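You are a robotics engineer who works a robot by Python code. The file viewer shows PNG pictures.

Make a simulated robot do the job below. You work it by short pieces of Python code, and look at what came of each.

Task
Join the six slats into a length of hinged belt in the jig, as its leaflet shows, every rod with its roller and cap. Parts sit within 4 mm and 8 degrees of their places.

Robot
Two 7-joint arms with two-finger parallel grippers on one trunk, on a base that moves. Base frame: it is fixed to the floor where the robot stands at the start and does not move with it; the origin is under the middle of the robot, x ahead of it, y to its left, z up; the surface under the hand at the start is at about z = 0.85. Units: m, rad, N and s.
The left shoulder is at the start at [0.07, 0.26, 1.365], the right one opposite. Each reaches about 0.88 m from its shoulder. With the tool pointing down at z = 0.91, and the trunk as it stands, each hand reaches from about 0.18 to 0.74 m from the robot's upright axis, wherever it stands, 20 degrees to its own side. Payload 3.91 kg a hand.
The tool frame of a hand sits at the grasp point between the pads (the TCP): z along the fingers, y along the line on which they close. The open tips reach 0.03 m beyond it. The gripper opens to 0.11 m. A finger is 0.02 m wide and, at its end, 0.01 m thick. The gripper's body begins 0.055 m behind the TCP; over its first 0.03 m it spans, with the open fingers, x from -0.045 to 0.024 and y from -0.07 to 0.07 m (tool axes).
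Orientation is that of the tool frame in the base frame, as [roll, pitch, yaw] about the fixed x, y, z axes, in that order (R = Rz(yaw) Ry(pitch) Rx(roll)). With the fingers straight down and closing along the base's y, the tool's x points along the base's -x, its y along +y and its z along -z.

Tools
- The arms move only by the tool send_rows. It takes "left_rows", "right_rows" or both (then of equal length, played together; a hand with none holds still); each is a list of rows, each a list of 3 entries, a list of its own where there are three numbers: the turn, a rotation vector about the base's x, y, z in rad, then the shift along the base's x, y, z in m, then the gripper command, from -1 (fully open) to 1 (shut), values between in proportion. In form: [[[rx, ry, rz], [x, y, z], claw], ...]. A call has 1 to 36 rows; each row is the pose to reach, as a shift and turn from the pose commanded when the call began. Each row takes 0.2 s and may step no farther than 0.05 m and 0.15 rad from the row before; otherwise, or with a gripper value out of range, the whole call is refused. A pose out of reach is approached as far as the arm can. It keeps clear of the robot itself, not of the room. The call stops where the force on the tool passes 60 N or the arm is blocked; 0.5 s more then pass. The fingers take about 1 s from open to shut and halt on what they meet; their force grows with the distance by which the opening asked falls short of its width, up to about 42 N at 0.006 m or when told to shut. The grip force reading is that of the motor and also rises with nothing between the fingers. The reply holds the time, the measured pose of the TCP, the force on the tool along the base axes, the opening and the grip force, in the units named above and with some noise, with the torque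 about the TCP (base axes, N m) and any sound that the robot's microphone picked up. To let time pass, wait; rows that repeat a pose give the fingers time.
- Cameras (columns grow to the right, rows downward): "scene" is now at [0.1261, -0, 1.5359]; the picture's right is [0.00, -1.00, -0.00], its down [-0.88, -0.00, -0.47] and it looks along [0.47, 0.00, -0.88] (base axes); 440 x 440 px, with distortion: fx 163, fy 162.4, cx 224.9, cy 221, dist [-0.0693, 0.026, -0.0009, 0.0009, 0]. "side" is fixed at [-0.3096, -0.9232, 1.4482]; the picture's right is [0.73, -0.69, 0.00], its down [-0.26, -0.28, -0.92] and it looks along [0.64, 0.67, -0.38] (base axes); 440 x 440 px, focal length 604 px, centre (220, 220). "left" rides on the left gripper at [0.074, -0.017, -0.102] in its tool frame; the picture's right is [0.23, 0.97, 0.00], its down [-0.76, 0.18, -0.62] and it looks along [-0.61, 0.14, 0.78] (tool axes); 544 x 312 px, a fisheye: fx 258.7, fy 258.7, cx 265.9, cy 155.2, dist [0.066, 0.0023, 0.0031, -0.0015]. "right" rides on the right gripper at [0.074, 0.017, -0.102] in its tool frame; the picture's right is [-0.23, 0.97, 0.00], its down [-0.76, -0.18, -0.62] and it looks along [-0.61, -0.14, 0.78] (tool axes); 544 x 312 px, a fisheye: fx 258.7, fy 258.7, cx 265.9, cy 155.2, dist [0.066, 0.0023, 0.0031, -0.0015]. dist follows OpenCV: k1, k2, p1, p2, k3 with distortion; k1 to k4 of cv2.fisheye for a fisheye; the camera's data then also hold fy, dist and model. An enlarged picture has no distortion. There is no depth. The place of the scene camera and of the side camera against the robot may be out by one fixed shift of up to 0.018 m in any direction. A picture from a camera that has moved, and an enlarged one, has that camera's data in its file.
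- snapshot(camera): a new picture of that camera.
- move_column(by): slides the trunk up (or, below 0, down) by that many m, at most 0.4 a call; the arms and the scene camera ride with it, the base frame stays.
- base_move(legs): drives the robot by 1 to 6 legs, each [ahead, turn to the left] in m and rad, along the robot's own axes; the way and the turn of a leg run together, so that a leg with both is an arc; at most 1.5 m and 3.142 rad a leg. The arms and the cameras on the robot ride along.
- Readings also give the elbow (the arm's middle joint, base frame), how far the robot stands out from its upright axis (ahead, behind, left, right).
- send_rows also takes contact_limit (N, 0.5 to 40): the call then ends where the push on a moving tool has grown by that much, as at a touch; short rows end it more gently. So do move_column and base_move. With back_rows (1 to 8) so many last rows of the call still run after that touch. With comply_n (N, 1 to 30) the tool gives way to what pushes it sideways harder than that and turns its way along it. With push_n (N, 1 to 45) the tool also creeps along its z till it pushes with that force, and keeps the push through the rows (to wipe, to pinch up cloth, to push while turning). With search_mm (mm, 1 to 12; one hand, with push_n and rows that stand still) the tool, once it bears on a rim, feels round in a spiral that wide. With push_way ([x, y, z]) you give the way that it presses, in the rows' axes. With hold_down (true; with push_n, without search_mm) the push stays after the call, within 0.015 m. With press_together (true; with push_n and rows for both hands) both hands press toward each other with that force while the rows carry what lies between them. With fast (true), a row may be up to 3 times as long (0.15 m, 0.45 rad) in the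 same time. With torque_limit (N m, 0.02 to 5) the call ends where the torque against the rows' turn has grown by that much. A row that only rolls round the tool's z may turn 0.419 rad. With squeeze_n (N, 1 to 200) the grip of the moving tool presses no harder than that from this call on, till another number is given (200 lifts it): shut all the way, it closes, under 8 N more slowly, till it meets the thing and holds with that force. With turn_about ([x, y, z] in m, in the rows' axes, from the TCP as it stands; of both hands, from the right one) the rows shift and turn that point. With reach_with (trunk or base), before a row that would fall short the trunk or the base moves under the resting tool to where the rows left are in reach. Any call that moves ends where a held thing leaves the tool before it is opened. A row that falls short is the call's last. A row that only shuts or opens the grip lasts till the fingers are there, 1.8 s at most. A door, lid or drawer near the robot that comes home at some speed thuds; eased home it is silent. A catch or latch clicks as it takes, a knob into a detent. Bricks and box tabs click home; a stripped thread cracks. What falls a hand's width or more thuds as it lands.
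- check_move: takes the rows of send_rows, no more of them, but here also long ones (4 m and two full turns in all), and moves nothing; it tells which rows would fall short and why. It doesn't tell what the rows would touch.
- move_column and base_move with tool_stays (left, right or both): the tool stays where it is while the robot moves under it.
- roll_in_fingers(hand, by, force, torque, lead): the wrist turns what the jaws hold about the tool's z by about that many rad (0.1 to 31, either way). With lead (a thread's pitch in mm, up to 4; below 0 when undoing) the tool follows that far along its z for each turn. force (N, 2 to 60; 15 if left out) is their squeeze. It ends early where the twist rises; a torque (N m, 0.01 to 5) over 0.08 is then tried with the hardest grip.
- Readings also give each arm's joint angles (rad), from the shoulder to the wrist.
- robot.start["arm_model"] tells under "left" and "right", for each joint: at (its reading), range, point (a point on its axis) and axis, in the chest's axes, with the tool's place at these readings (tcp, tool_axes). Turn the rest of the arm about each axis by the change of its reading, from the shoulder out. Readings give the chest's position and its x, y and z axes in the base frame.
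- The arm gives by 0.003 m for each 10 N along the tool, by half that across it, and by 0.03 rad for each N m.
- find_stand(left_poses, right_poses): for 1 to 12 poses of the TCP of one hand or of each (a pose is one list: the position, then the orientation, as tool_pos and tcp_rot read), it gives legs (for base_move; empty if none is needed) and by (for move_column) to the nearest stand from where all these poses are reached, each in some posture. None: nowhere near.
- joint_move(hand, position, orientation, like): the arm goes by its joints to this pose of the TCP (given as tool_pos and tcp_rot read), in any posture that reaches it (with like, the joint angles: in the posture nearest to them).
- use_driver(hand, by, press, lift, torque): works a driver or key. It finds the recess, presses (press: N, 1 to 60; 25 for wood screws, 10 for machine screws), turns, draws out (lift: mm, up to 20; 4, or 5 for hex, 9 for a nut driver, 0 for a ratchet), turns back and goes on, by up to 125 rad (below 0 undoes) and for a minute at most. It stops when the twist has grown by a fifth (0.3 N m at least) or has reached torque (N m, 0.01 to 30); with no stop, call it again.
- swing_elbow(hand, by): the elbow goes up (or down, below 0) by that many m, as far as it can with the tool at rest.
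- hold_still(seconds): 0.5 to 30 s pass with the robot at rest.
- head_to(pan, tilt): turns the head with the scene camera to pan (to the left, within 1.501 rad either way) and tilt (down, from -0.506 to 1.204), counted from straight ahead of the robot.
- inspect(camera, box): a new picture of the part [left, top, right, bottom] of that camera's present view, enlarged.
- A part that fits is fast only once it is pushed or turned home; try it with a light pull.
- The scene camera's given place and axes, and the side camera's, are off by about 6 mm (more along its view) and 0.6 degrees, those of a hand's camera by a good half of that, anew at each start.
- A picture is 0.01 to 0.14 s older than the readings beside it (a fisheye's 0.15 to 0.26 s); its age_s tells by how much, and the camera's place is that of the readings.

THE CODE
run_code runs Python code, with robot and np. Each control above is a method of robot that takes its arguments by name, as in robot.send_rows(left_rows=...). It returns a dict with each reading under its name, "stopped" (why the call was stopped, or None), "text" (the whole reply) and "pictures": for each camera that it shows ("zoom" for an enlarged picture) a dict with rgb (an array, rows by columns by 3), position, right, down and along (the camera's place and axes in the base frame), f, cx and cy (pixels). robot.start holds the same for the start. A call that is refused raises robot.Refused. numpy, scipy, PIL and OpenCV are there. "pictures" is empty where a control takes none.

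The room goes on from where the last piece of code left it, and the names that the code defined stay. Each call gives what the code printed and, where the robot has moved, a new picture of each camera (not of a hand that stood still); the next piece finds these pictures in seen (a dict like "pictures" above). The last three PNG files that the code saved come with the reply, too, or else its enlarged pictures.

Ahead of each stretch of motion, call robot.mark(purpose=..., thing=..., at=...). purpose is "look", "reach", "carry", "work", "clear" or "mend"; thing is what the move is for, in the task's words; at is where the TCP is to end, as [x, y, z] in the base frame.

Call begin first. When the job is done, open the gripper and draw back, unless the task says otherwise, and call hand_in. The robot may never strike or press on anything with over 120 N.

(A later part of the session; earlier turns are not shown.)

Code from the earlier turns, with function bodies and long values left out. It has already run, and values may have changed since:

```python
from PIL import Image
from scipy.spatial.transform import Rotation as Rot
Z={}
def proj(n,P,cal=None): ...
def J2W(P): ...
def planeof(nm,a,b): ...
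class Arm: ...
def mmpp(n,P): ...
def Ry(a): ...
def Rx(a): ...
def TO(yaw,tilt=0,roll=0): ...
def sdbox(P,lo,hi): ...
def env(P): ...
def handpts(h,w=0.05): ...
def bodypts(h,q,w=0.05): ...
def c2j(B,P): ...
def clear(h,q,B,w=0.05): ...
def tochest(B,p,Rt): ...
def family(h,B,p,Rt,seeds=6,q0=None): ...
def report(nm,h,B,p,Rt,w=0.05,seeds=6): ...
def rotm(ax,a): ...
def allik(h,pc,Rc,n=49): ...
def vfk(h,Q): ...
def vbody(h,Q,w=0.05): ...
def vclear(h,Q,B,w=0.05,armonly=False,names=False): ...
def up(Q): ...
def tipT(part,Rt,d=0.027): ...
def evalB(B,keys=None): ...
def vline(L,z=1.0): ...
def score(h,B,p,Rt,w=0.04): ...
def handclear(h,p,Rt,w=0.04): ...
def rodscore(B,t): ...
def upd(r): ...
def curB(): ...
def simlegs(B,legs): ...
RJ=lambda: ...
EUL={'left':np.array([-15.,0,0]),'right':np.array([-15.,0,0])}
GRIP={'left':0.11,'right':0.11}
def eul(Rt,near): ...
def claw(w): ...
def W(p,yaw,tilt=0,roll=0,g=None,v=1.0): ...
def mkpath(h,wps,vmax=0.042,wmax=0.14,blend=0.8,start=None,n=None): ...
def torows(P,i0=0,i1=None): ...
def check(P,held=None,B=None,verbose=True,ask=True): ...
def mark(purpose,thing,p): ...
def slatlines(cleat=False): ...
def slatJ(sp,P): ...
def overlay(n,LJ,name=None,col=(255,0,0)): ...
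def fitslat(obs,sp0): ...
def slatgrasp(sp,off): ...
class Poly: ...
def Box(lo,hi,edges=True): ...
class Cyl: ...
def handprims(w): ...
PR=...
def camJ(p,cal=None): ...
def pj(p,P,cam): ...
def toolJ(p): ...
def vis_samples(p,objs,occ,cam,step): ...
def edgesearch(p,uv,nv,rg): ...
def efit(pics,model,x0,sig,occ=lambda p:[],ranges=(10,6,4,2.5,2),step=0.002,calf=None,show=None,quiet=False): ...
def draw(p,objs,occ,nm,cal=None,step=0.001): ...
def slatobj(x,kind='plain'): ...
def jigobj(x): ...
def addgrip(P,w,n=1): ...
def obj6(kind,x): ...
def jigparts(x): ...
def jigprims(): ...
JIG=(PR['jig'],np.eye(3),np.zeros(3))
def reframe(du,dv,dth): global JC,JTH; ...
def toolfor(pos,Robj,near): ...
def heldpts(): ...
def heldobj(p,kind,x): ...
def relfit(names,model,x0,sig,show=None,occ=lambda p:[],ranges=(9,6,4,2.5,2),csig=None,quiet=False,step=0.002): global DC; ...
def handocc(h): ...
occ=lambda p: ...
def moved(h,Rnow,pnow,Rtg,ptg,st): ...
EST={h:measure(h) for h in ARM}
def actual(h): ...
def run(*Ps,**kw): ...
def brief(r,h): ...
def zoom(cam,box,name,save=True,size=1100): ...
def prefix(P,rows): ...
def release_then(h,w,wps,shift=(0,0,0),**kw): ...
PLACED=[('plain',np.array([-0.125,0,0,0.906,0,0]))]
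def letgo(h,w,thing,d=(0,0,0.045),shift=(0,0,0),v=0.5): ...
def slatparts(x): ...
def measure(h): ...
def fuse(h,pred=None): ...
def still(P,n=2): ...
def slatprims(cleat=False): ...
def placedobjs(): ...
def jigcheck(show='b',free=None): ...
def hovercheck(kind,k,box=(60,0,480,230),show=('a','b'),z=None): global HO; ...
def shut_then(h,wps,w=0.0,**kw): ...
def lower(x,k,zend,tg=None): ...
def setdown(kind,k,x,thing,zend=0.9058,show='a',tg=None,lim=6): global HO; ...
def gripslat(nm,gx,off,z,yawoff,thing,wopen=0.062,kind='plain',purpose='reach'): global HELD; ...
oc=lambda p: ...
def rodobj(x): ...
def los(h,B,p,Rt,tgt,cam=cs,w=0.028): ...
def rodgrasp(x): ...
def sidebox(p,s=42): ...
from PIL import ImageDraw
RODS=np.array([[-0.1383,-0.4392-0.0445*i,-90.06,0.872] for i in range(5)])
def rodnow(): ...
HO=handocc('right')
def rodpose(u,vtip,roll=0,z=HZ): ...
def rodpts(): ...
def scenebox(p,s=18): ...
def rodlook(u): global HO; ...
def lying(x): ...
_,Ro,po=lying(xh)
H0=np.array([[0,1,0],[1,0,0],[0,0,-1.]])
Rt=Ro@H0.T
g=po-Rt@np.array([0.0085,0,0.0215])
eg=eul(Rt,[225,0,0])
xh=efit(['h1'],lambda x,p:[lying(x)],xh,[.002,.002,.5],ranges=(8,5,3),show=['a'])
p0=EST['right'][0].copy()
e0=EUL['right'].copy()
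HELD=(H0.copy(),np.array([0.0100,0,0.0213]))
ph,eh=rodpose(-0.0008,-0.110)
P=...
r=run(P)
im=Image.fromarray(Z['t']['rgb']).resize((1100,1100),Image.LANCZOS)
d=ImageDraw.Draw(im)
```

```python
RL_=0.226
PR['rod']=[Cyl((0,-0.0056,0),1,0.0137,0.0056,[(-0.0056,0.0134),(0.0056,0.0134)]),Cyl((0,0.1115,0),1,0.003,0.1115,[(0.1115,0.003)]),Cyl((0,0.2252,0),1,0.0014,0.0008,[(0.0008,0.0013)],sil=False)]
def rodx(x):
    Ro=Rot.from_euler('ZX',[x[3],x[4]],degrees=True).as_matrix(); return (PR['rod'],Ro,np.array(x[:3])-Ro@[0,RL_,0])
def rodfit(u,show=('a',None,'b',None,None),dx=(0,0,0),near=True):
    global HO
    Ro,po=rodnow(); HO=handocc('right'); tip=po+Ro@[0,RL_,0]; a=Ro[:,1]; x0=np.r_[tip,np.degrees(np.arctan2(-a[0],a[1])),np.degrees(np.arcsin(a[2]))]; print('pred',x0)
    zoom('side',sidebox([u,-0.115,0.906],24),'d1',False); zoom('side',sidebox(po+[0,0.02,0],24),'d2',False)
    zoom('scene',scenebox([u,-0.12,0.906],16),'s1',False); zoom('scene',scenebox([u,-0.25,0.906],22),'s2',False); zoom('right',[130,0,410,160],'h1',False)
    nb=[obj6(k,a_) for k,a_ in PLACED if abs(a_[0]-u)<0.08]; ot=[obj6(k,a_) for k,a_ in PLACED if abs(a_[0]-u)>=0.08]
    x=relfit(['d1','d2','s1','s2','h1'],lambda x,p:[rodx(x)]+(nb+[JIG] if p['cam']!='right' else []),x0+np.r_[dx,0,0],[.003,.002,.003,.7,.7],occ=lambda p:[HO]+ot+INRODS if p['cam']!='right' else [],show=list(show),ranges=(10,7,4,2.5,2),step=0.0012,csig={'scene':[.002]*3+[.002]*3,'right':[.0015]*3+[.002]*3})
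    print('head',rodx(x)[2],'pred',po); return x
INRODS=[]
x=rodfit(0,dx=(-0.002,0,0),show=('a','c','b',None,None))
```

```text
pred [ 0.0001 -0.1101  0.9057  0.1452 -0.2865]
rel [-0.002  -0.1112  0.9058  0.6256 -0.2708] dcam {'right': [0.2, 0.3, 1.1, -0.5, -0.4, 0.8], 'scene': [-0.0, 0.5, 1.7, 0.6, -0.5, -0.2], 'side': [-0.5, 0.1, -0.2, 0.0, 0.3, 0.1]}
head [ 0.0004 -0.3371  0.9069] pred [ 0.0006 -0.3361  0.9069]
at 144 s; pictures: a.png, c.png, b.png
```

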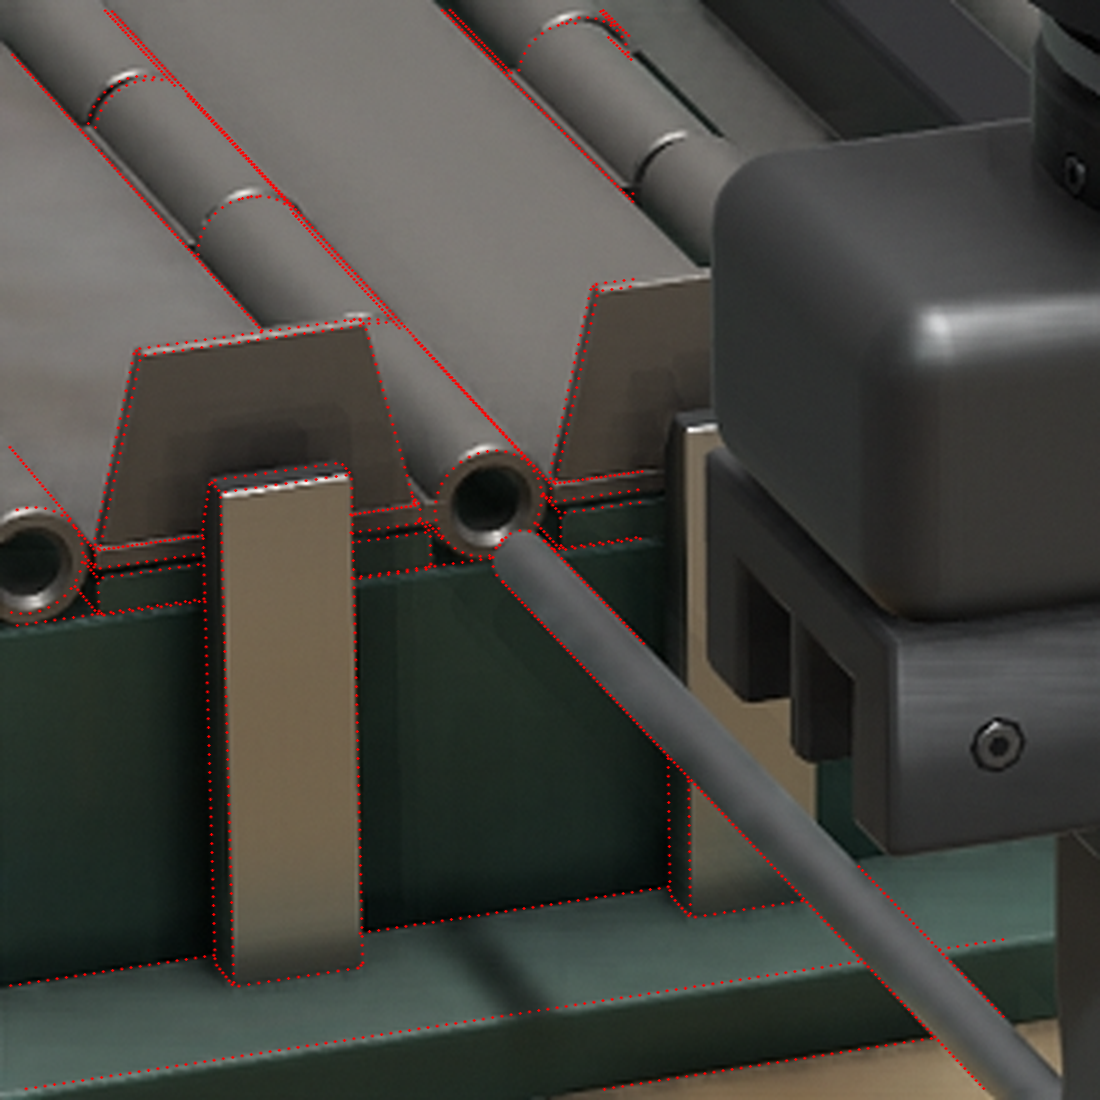

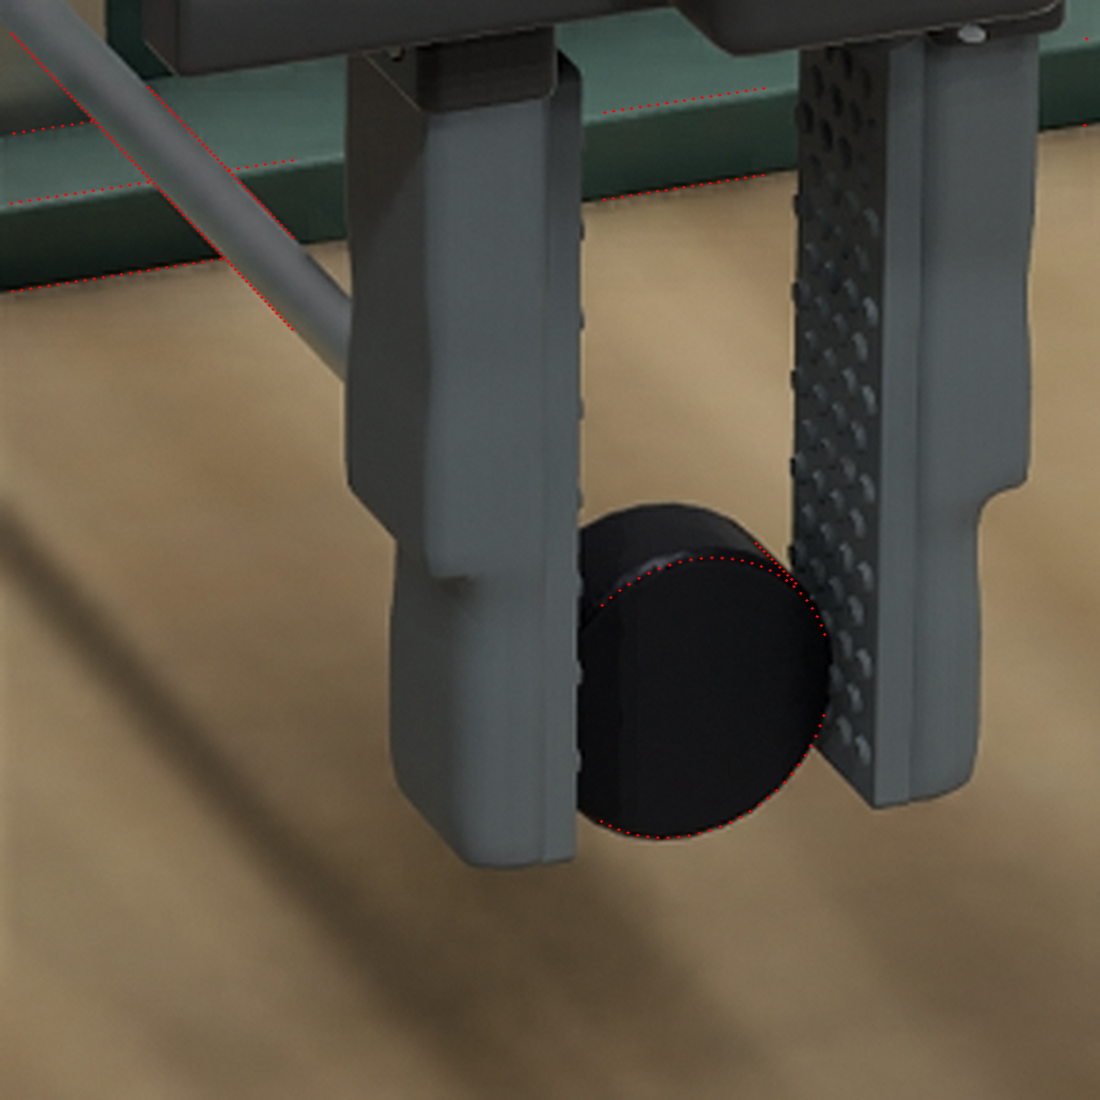

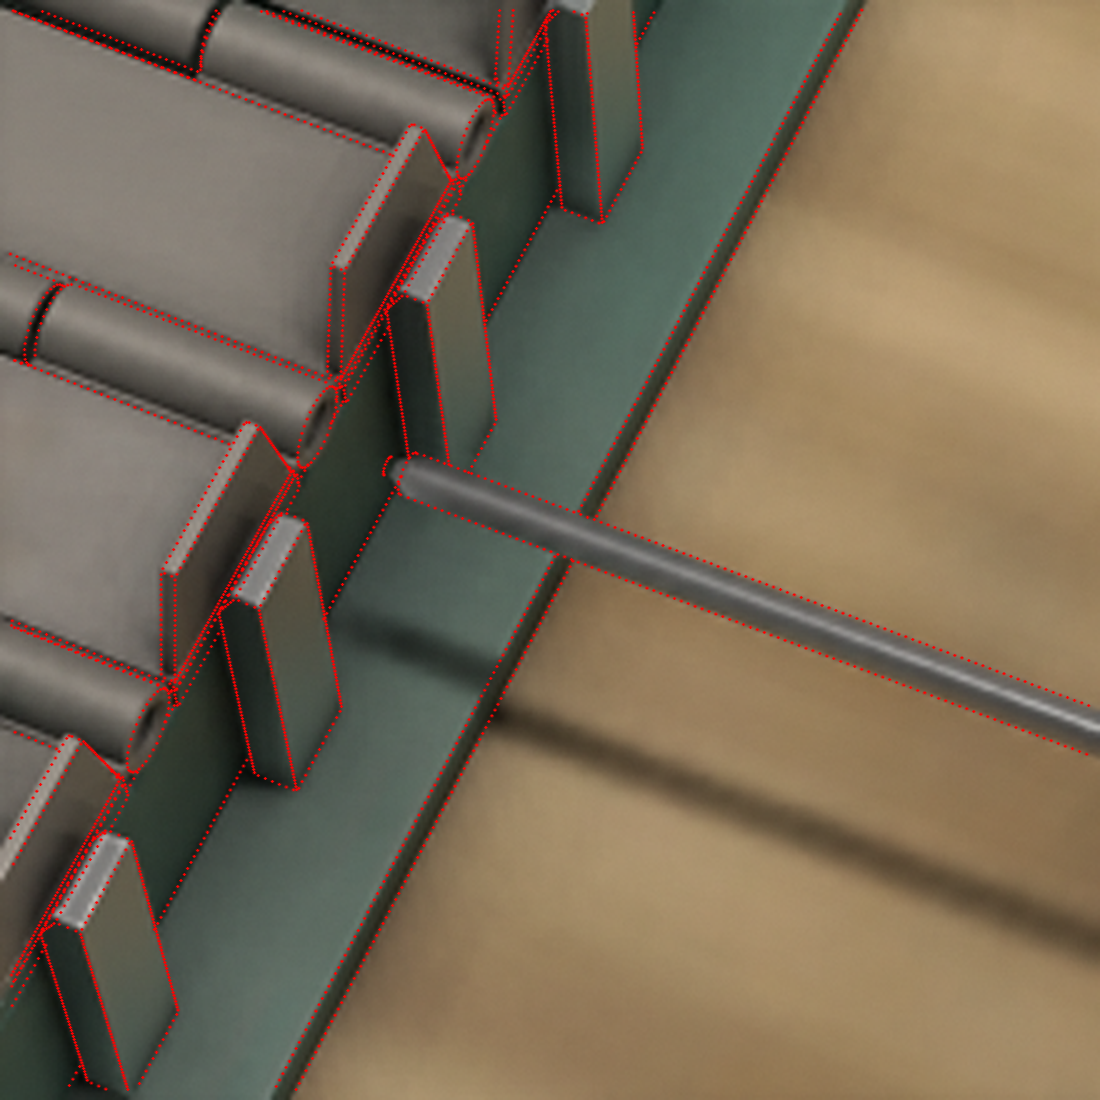

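```python
def setheld(x):
    global HELD
    _,Ro,po=rodx(x); t,Rt=EST['right']; Rh=Rt.T@Ro
    a=Rh[:,1]; b=np.cross(a,[0,0,-1.]); b/=np.linalg.norm(b); Rh=np.c_[b,a,np.cross(b,a)]
    HELD=(Rh,Rt.T@(po-t)); print('held',HELD[1],a)
setheld(x); uh=-0.0009
p1,e1=rodpose(uh,-0.106); p2,e2=rodpose(uh,-0.045); print(p1,e1)
P=mkpath('right',[W(p1,*e1,v=0.06),W(p2,*e2,v=0.12)],blend=0.3); mark('work','rod 1',p2); r=run(P,contact_limit=8)
x=rodfit(0,show=('a',None,'b'))
```

```text
held [ 0.009  -0.0002  0.0213] [ 1.     -0.0084 -0.0003]
[-0.0008 -0.341   0.9279] [269.5196  -0.0149   0.0001]
 t=148.0 stop: None F [-0.   0.1 -0.9] T [-0.16 -0.03 -0.03] w 0.0265 gf 42.3 q [ 1.36  0.18 -2.05  1.74 -1.09 -0.29 -1.18] elb [ 0.097 -0.464  1.303] zc 1.3971 []
  at [-0.0006 -0.2805  0.929 ] [269.51   0.06  -0.26] innov [ 0.2 -0.6  1.1  0.1  0.3 -0. ] to go mm [-0.2  0.6 -1.1]
pred [-0.0008 -0.0455  0.908  -0.0047  0.0744]
rel [-0.0063 -0.05    0.913   0.8374  0.9328] dcam {'right': [-1.5, 5.1, 0.7, -1.2, 0.7, -1.4], 'scene': [0.2, -1.3, 1.6, -1.5, -0.6, -1.3], 'side': [-1.1, 0.7, 1.5, 0.4, 0.6, 0.7]}
head [-0.003  -0.2759  0.9093] pred [-0.0008 -0.2715  0.9077]
at 148 s; pictures: scene, right, side, a.png, b.png
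```

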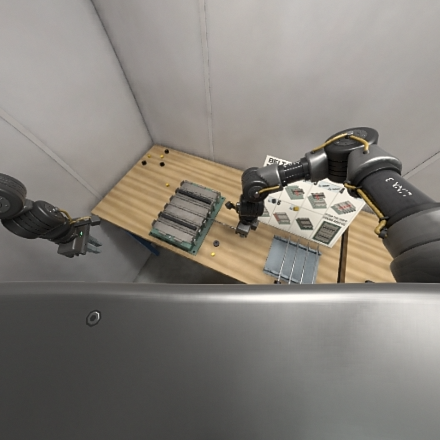

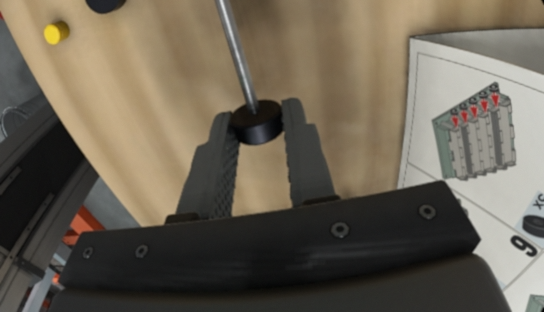

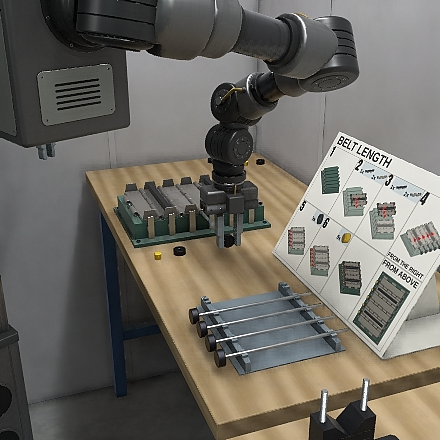

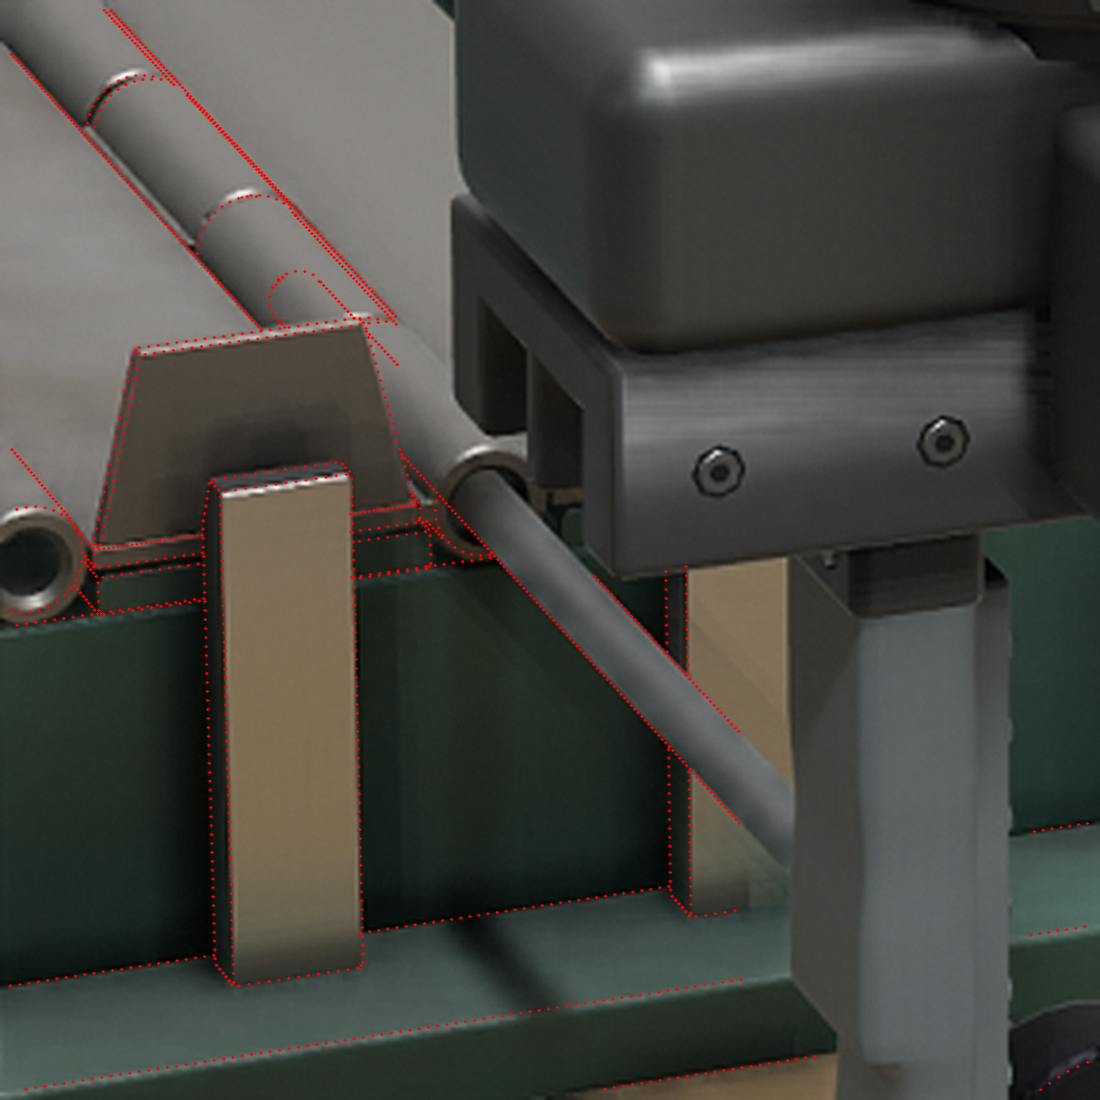

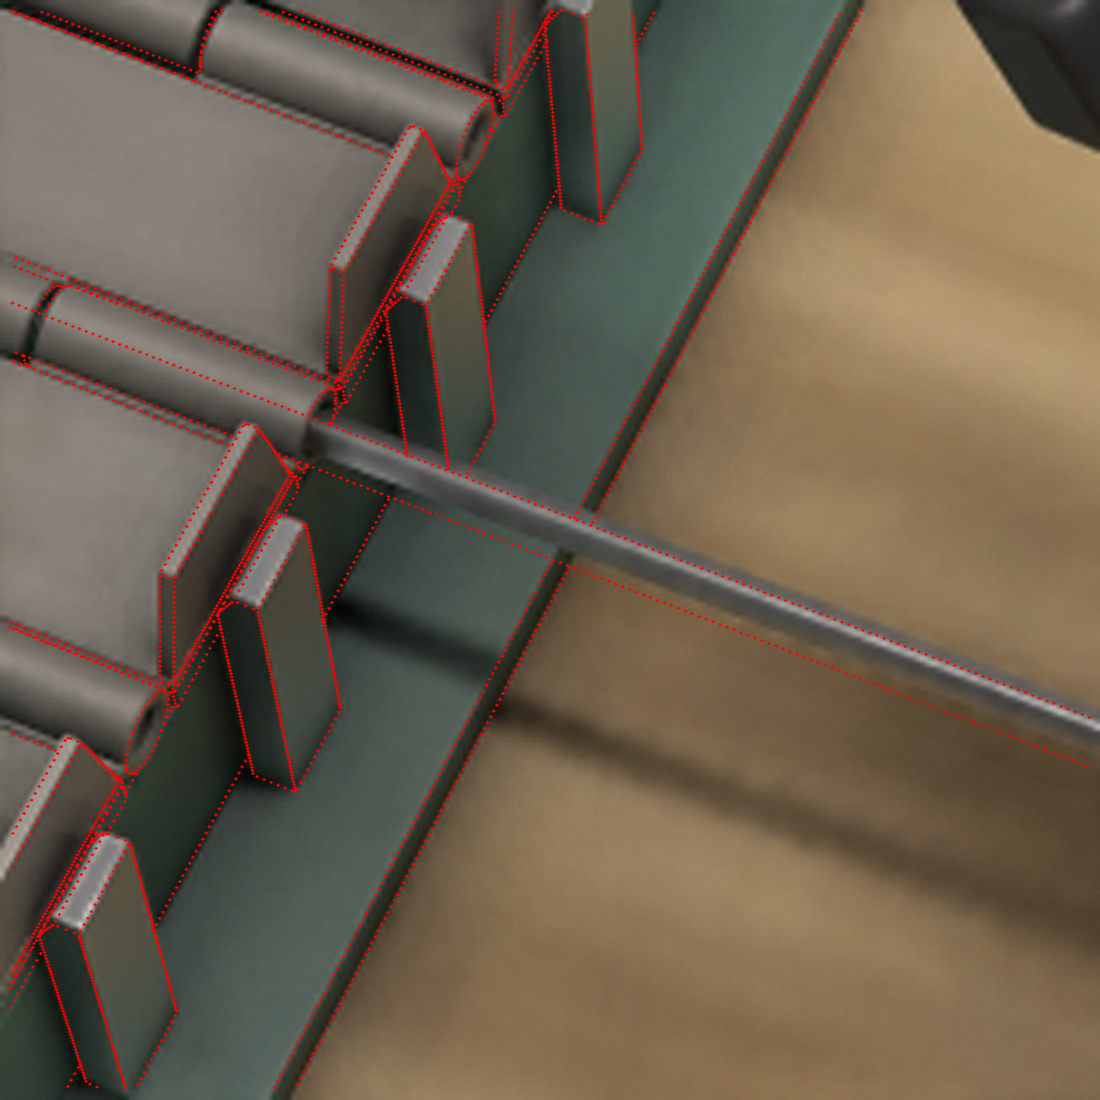

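```python
p1,e1=rodpose(uh,-0.035,z=0.9061); p2,e2=rodpose(uh,-0.1125+RL_,z=0.9061); print(p2)
P=still(mkpath('right',[W(p1,*e1,v=0.12),W(p2,*e2,v=0.12)],blend=0.3),1); mark('work','rod 1',p2); r=run(P,contact_limit=12)
zoom('side',sidebox([0,-0.05,0.906],50),'d1',False); zoom('scene',scenebox([0,0,0.906],36),'s1',False); zoom('right',[130,0,410,160],'h1',False)
for n,o in(('d1','a'),('s1','b'),('h1','c')): Image.fromarray(Z[n]['rgb']).resize((1100,1100),Image.LANCZOS).save(o+'.png')
```

```text
[-0.0008 -0.1215  0.9274]
 t=155.2 stop: None F [ 1.9 -1.2  3.5] T [-0.11 -0.05  0.  ] w 0.0265 gf 41.9 q [ 1.33 -0.23 -2.03  1.12 -1.11 -0.05 -1.34] elb [ 0.023 -0.329  1.299] zc 1.3971 []
  at [-0.0011 -0.1214  0.9252] [269.51   0.17   0.21] innov [-0.3  0.1 -2.2  0.2 -0.2 -0. ] to go mm [ 0.3 -0.1  2.2]
at 155 s; pictures: scene, right, side, a.png, b.png, c.png
```

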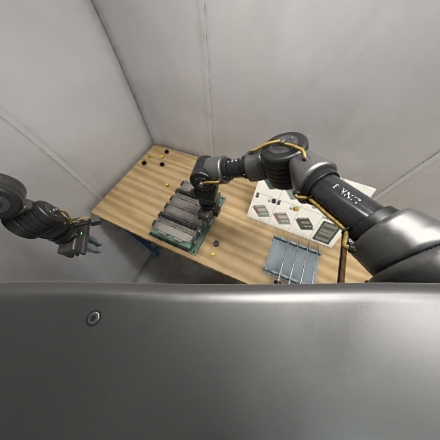

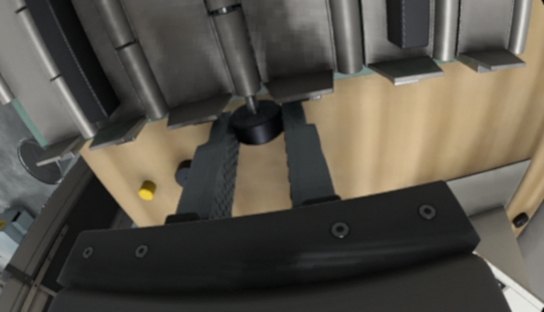

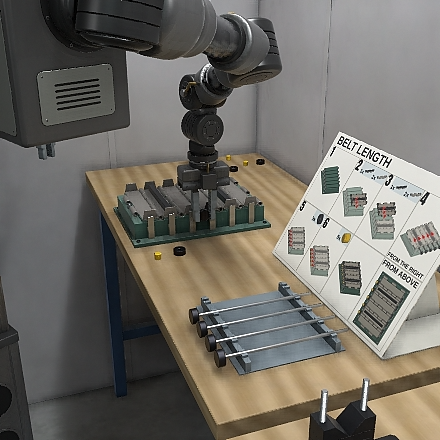

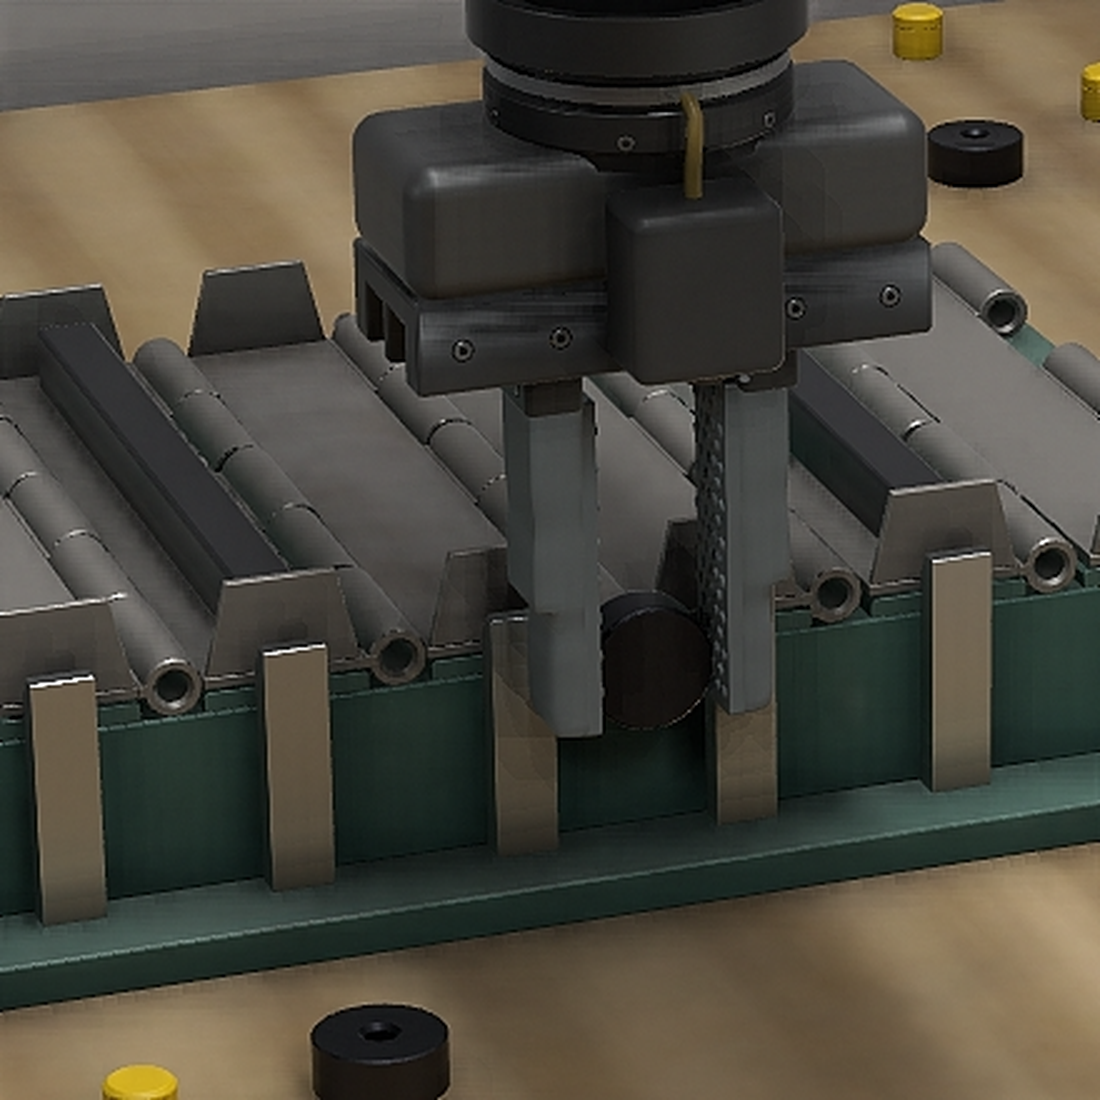

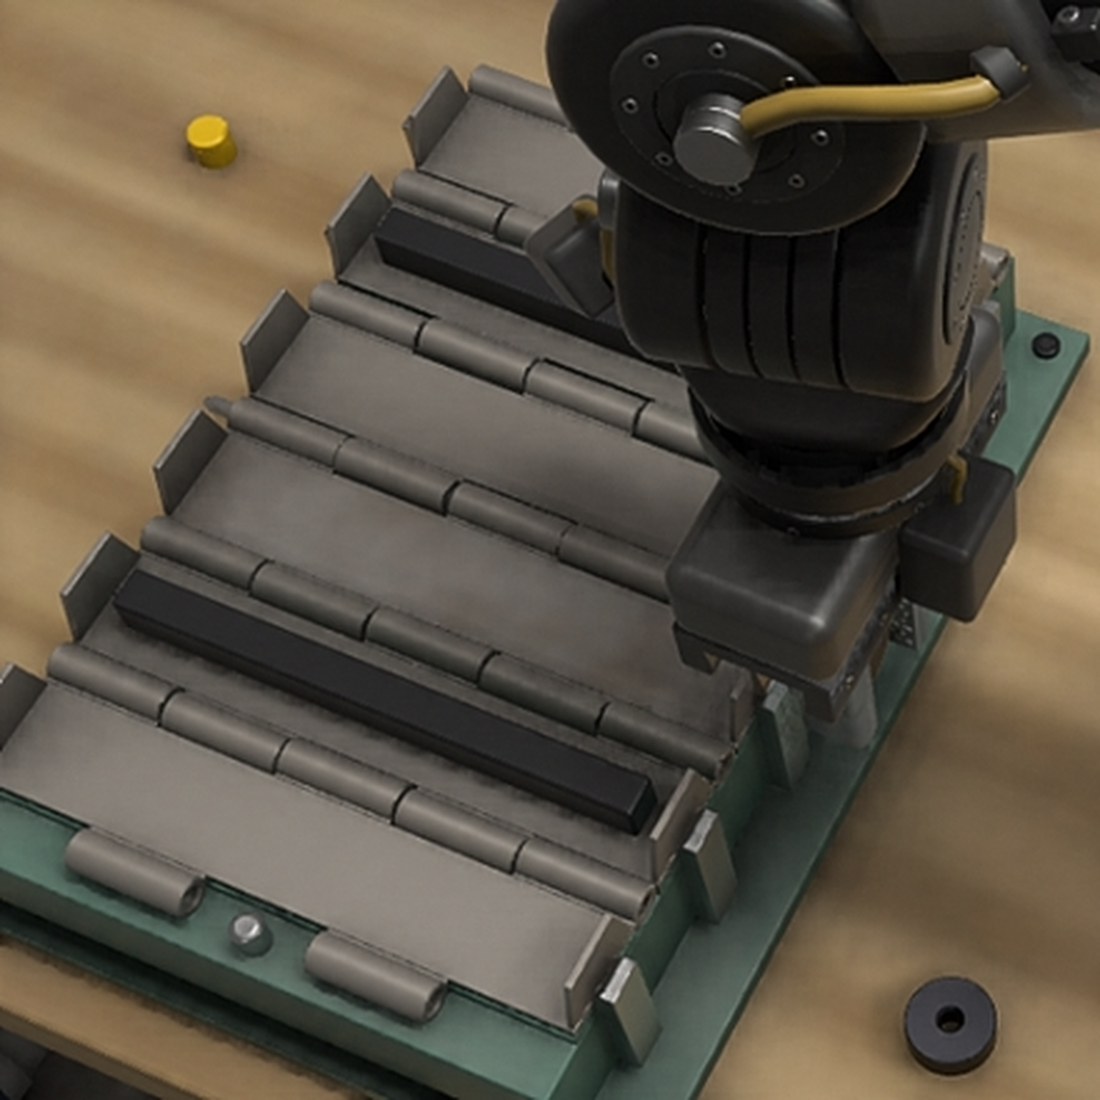

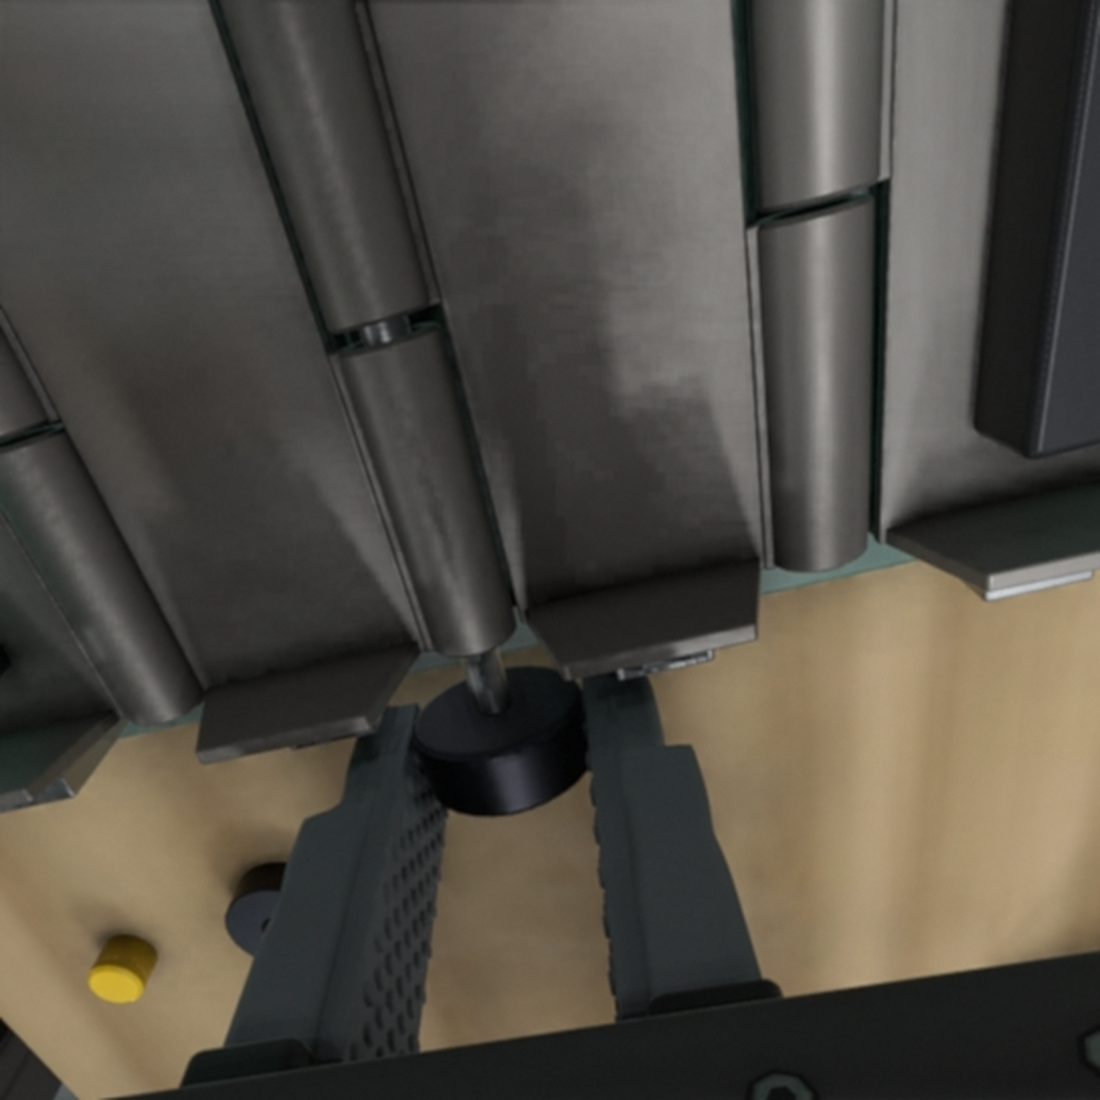

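```python
zoom('right',[460,150,544,250],'back',False)
def pushhome(u,thing,lim=4):
    p0=EST['right'][0].copy(); e=EUL['right'].copy(); Ro,po=rodnow()
    ax=np.array([p0[0],po[1]-0.0112-0.0103-0.004,p0[2]]); 
    P=release_then('right',0.033,[W(ax,*e,v=0.25)],blend=0.2); addgrip(P,0.008); mark('work',thing,[p0[0],-0.122,p0[2]]); run(P)
    q=EST['right'][0].copy(); q[1]=-0.1195
    P=mkpath('right',[W(q,*e,v=0.08)],blend=0.2); return run(P,contact_limit=lim)
r=pushhome(0,'rod 1')
zoom('side',sidebox([0,-0.11,0.906],24),'d1',False); zoom('right',[170,20,350,160],'h1',False)
for n,o in(('d1','a'),('back','b'),('h1','c')): Image.fromarray(Z[n]['rgb']).resize((1100,1100),Image.LANCZOS).save(o+'.png')
```

```text
t=157.6 stop: None F [ 0.4  0.4 -0.2] T [-0.01 -0.04 -0.01] w 0.0068 gf 0.1 q [ 1.33 -0.18 -2.02  1.21 -1.11 -0.09 -1.31] elb [ 0.034 -0.343  1.298] zc 1.3971 []
  at [-0.0013 -0.1392  0.9261] [269.57   0.23   0.21] innov [-0.2 -1.3  0.9  0.1 -0.   0.1] to go mm [ 0.2  1.3 -0.9]
 t=159.7 stop: stopped in row 7 (right hand): the force on the tool changed by as much as was asked; the commanded pose now lies on the row's line, as far along as the tool got F [-0.4  0.  -0.4] T [-0.01  0.04  0.01] w 0.0073 gf 0.4 q [ 1.33 -0.23 -2.03  1.11 -1.11 -0.05 -1.34] elb [ 0.022 -0.33   1.297] zc 1.3971 []
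  at [-0.0018 -0.121   0.9252] [269.57   0.11   0.21] innov [0. 0. 0. 0. 0. 0.] to go mm [0.5 1.5 0.9]
at 160 s; pictures: scene, right, side, a.png, b.png, c.png
```

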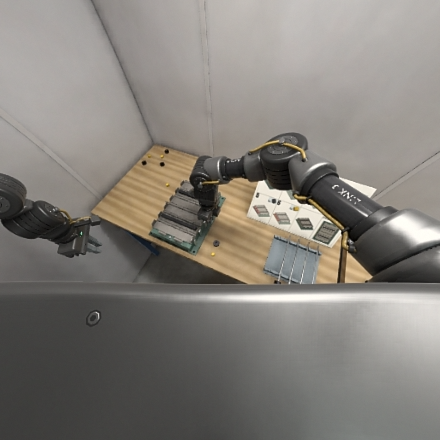

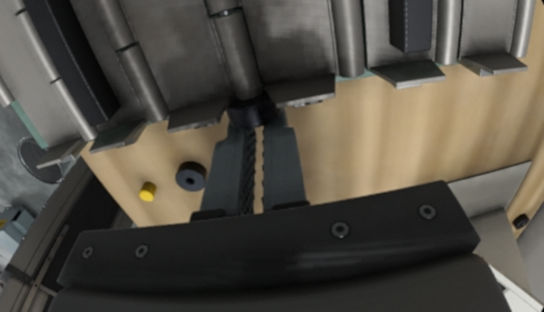

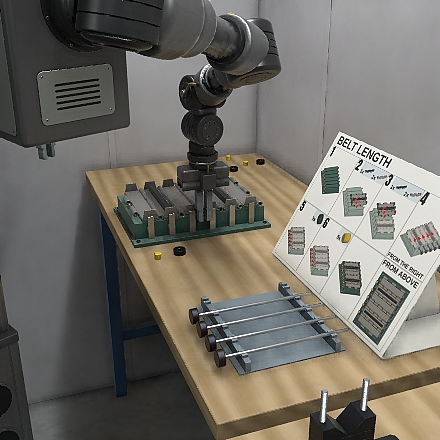

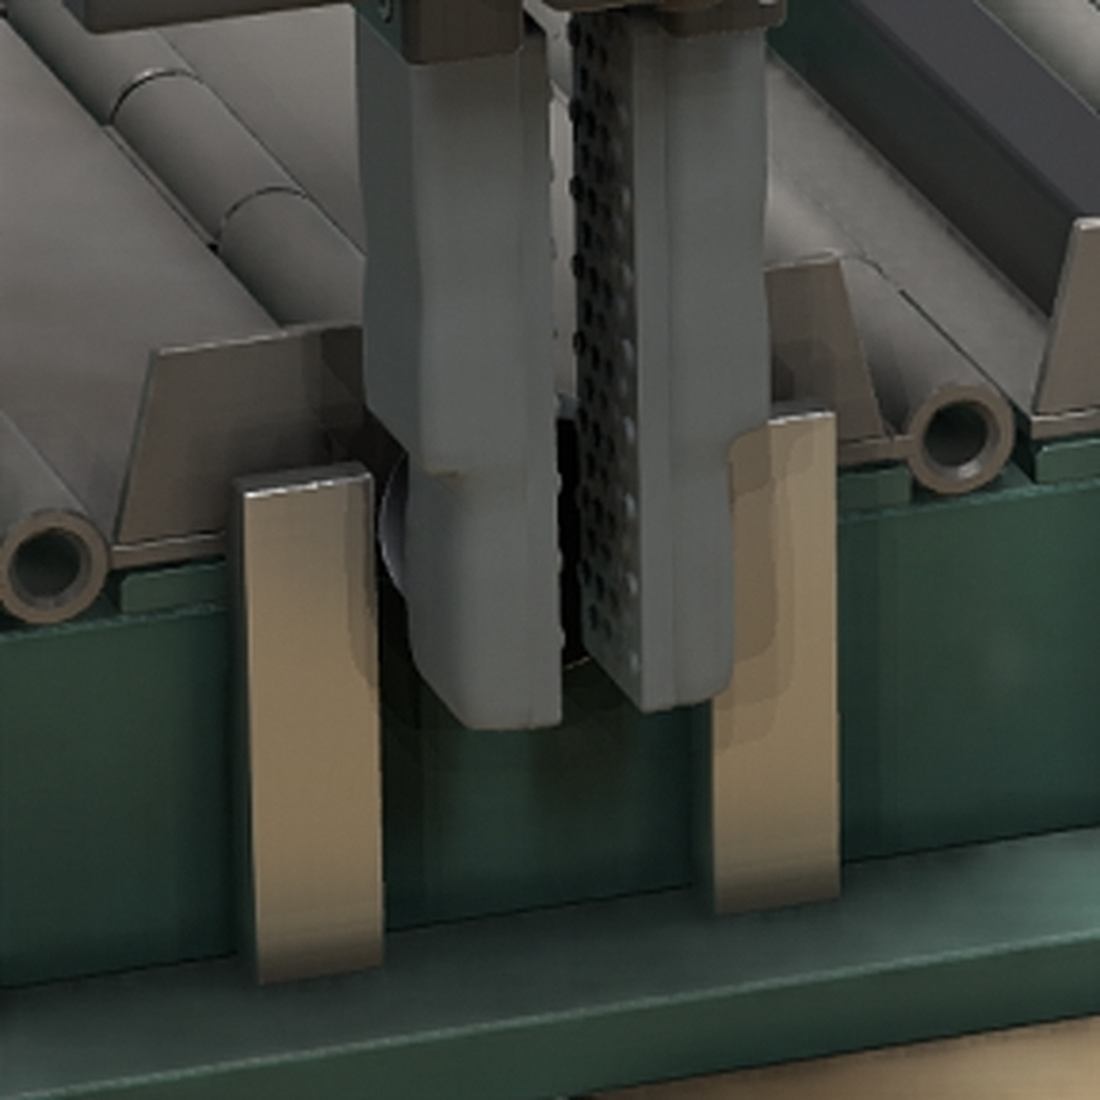

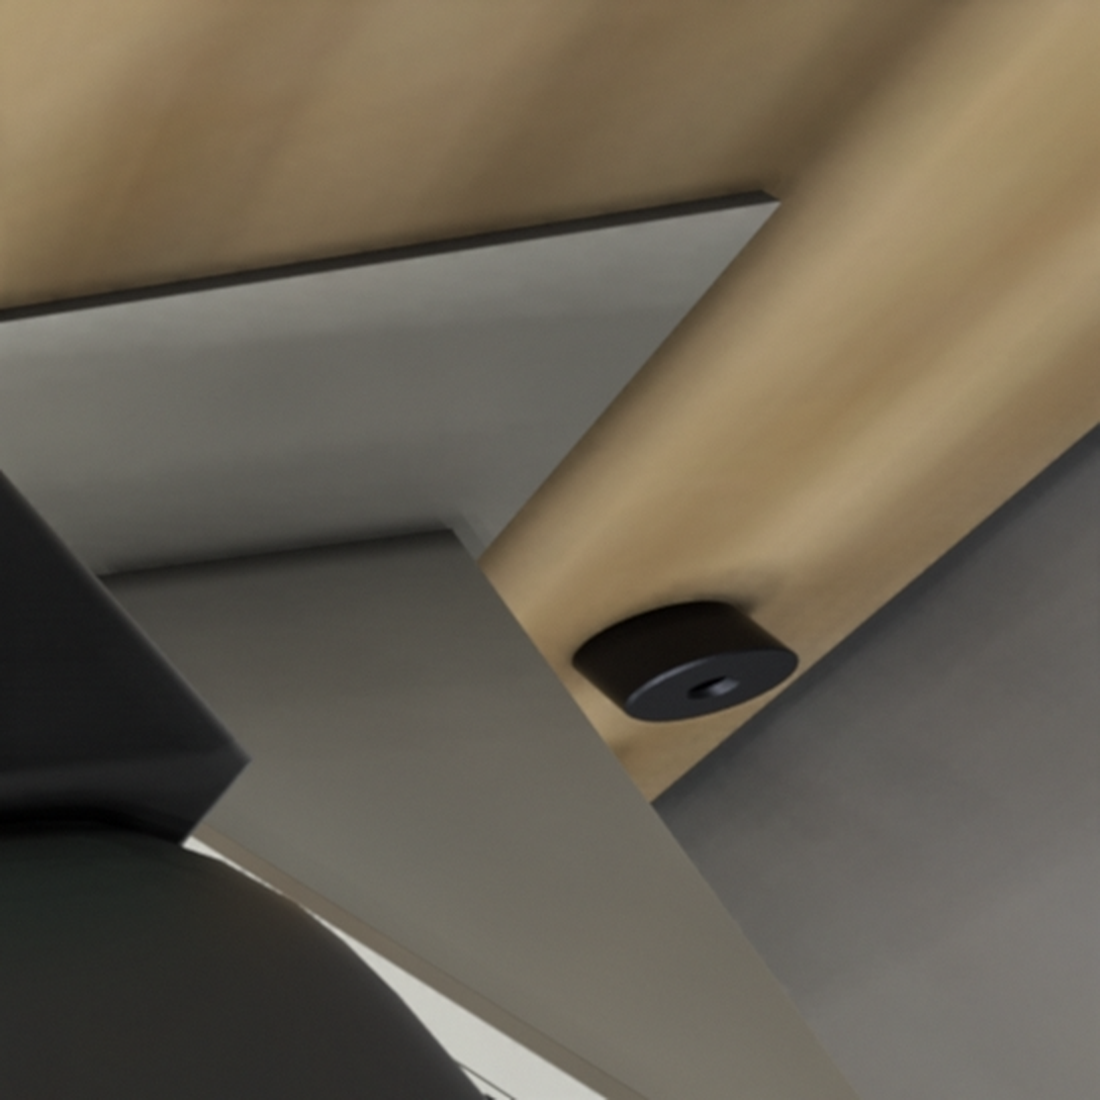

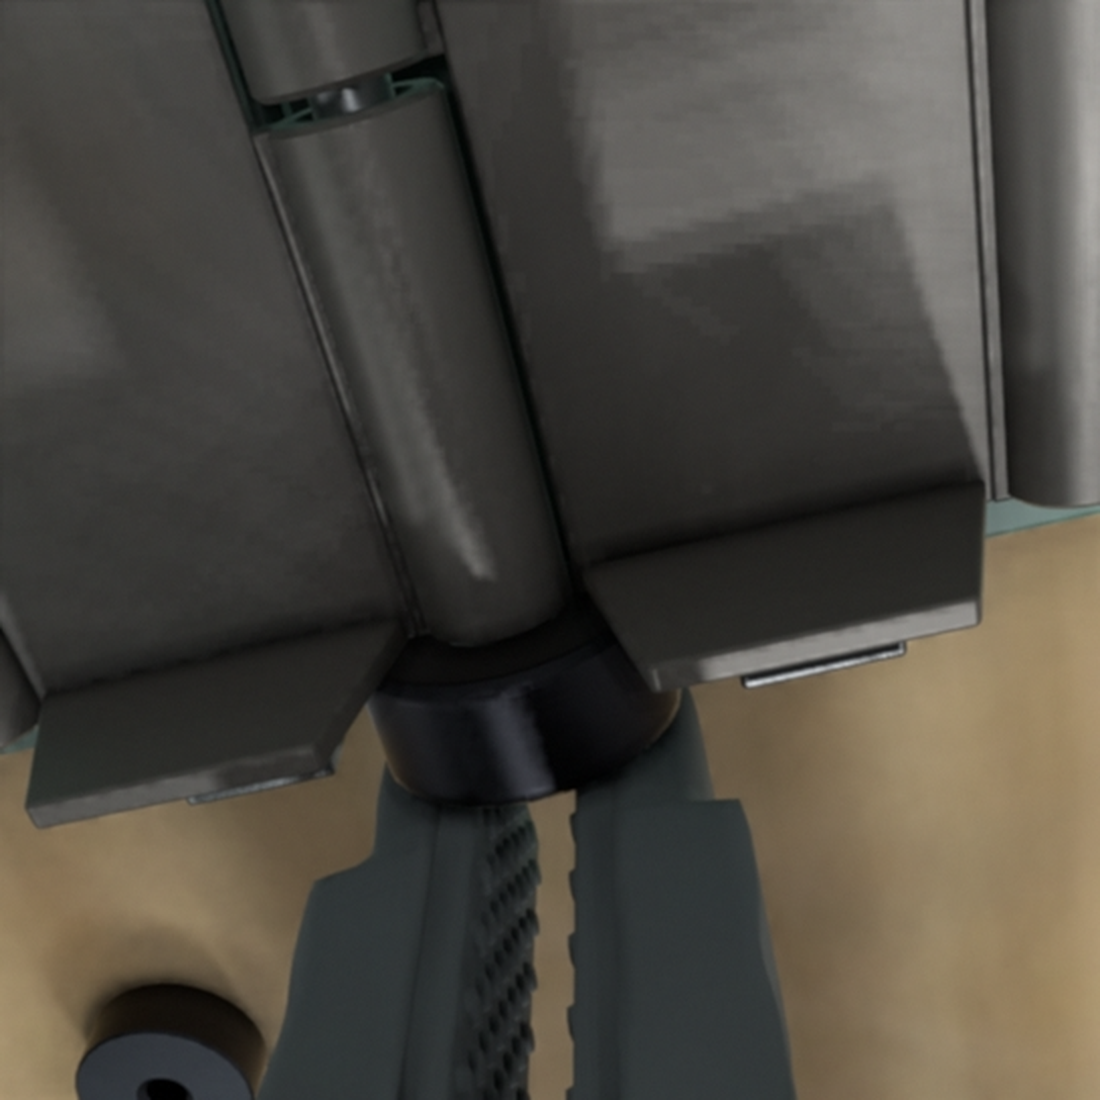

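```python
PR['head']=[PR['rod'][0]]
INRODS.append(obj6('rod',[-0.001,-0.0998,0,0.9062,0,0]))
def fithead(i,show='a',z=0.872):
    zoom('right',[170,30,370,190],'h1',False)
    xx=efit(['h1'],lambda x,p:[obj6('head',[x[0],x[1+j],-90.06,z,0,0]) for j in range(min(2,5-i))],np.r_[RODS[i,0],RODS[i:i+2,1]],[.003]*(1+min(2,5-i)),ranges=(16,10,6,3,2),step=0.001,show=[show])
    RODS[i,:2]=xx[:2]
    if i<4: RODS[i+1,1]=xx[2]
    return xx
def torod(i):
    p0=EST['right'][0]; g=np.array([RODS[i,0]-0.0085,RODS[i,1],0.8915])
    P=still(mkpath('right',[W(p0+[-0.004,-0.035,0.008],268,v=0.6),W([-0.11,max(g[1]+0.07,-0.48),0.955],200,g=0.033),W(g+[0,0,0.035],180,v=0.6)],blend=0.7))
    check(P); mark('reach','rod %d'%(i+1),g); r=run(P); fithead(i)
RODS[:,0]=-0.1393; RODS[:,1]=[-0.439-0.045*i for i in range(5)]
torod(1)
```

```text
right rows 18 nmin (9, 14) arm best/track/worst [('0.07', 'chest', '12'), ('0.07', 'chest', '12'), ('0.067', 'chest', '15')] hand ('0.041', 'jig', '0') held ('9', '', '0') qend [ 1.23  0.28 -2.44  2.42 -1.1  -0.92  0.88] j7 -1.30..0.88 | every row is in reach
 t=163.4 stop: None F [0.4 0.3 0.6] T [-0.03  0.03  0.  ] w 0.0329 gf 0.1 q [ 1.16  0.34 -2.3   2.43 -1.28 -0.9   0.94] elb [ 0.087 -0.542  1.23 ] zc 1.3965 []
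  at [-0.1486 -0.4834  0.9274] [179.96   0.     0.21] innov [-0.8  0.6  0.9 -0.2  0.  -0. ] to go mm [ 0.8 -0.6 -0.9]
fit [-0.14   -0.4832 -0.5282] sd [0.0001 0.0001 0.0001] n 267 rms 0.53
at 163 s; pictures: scene, right, side, a.png
```

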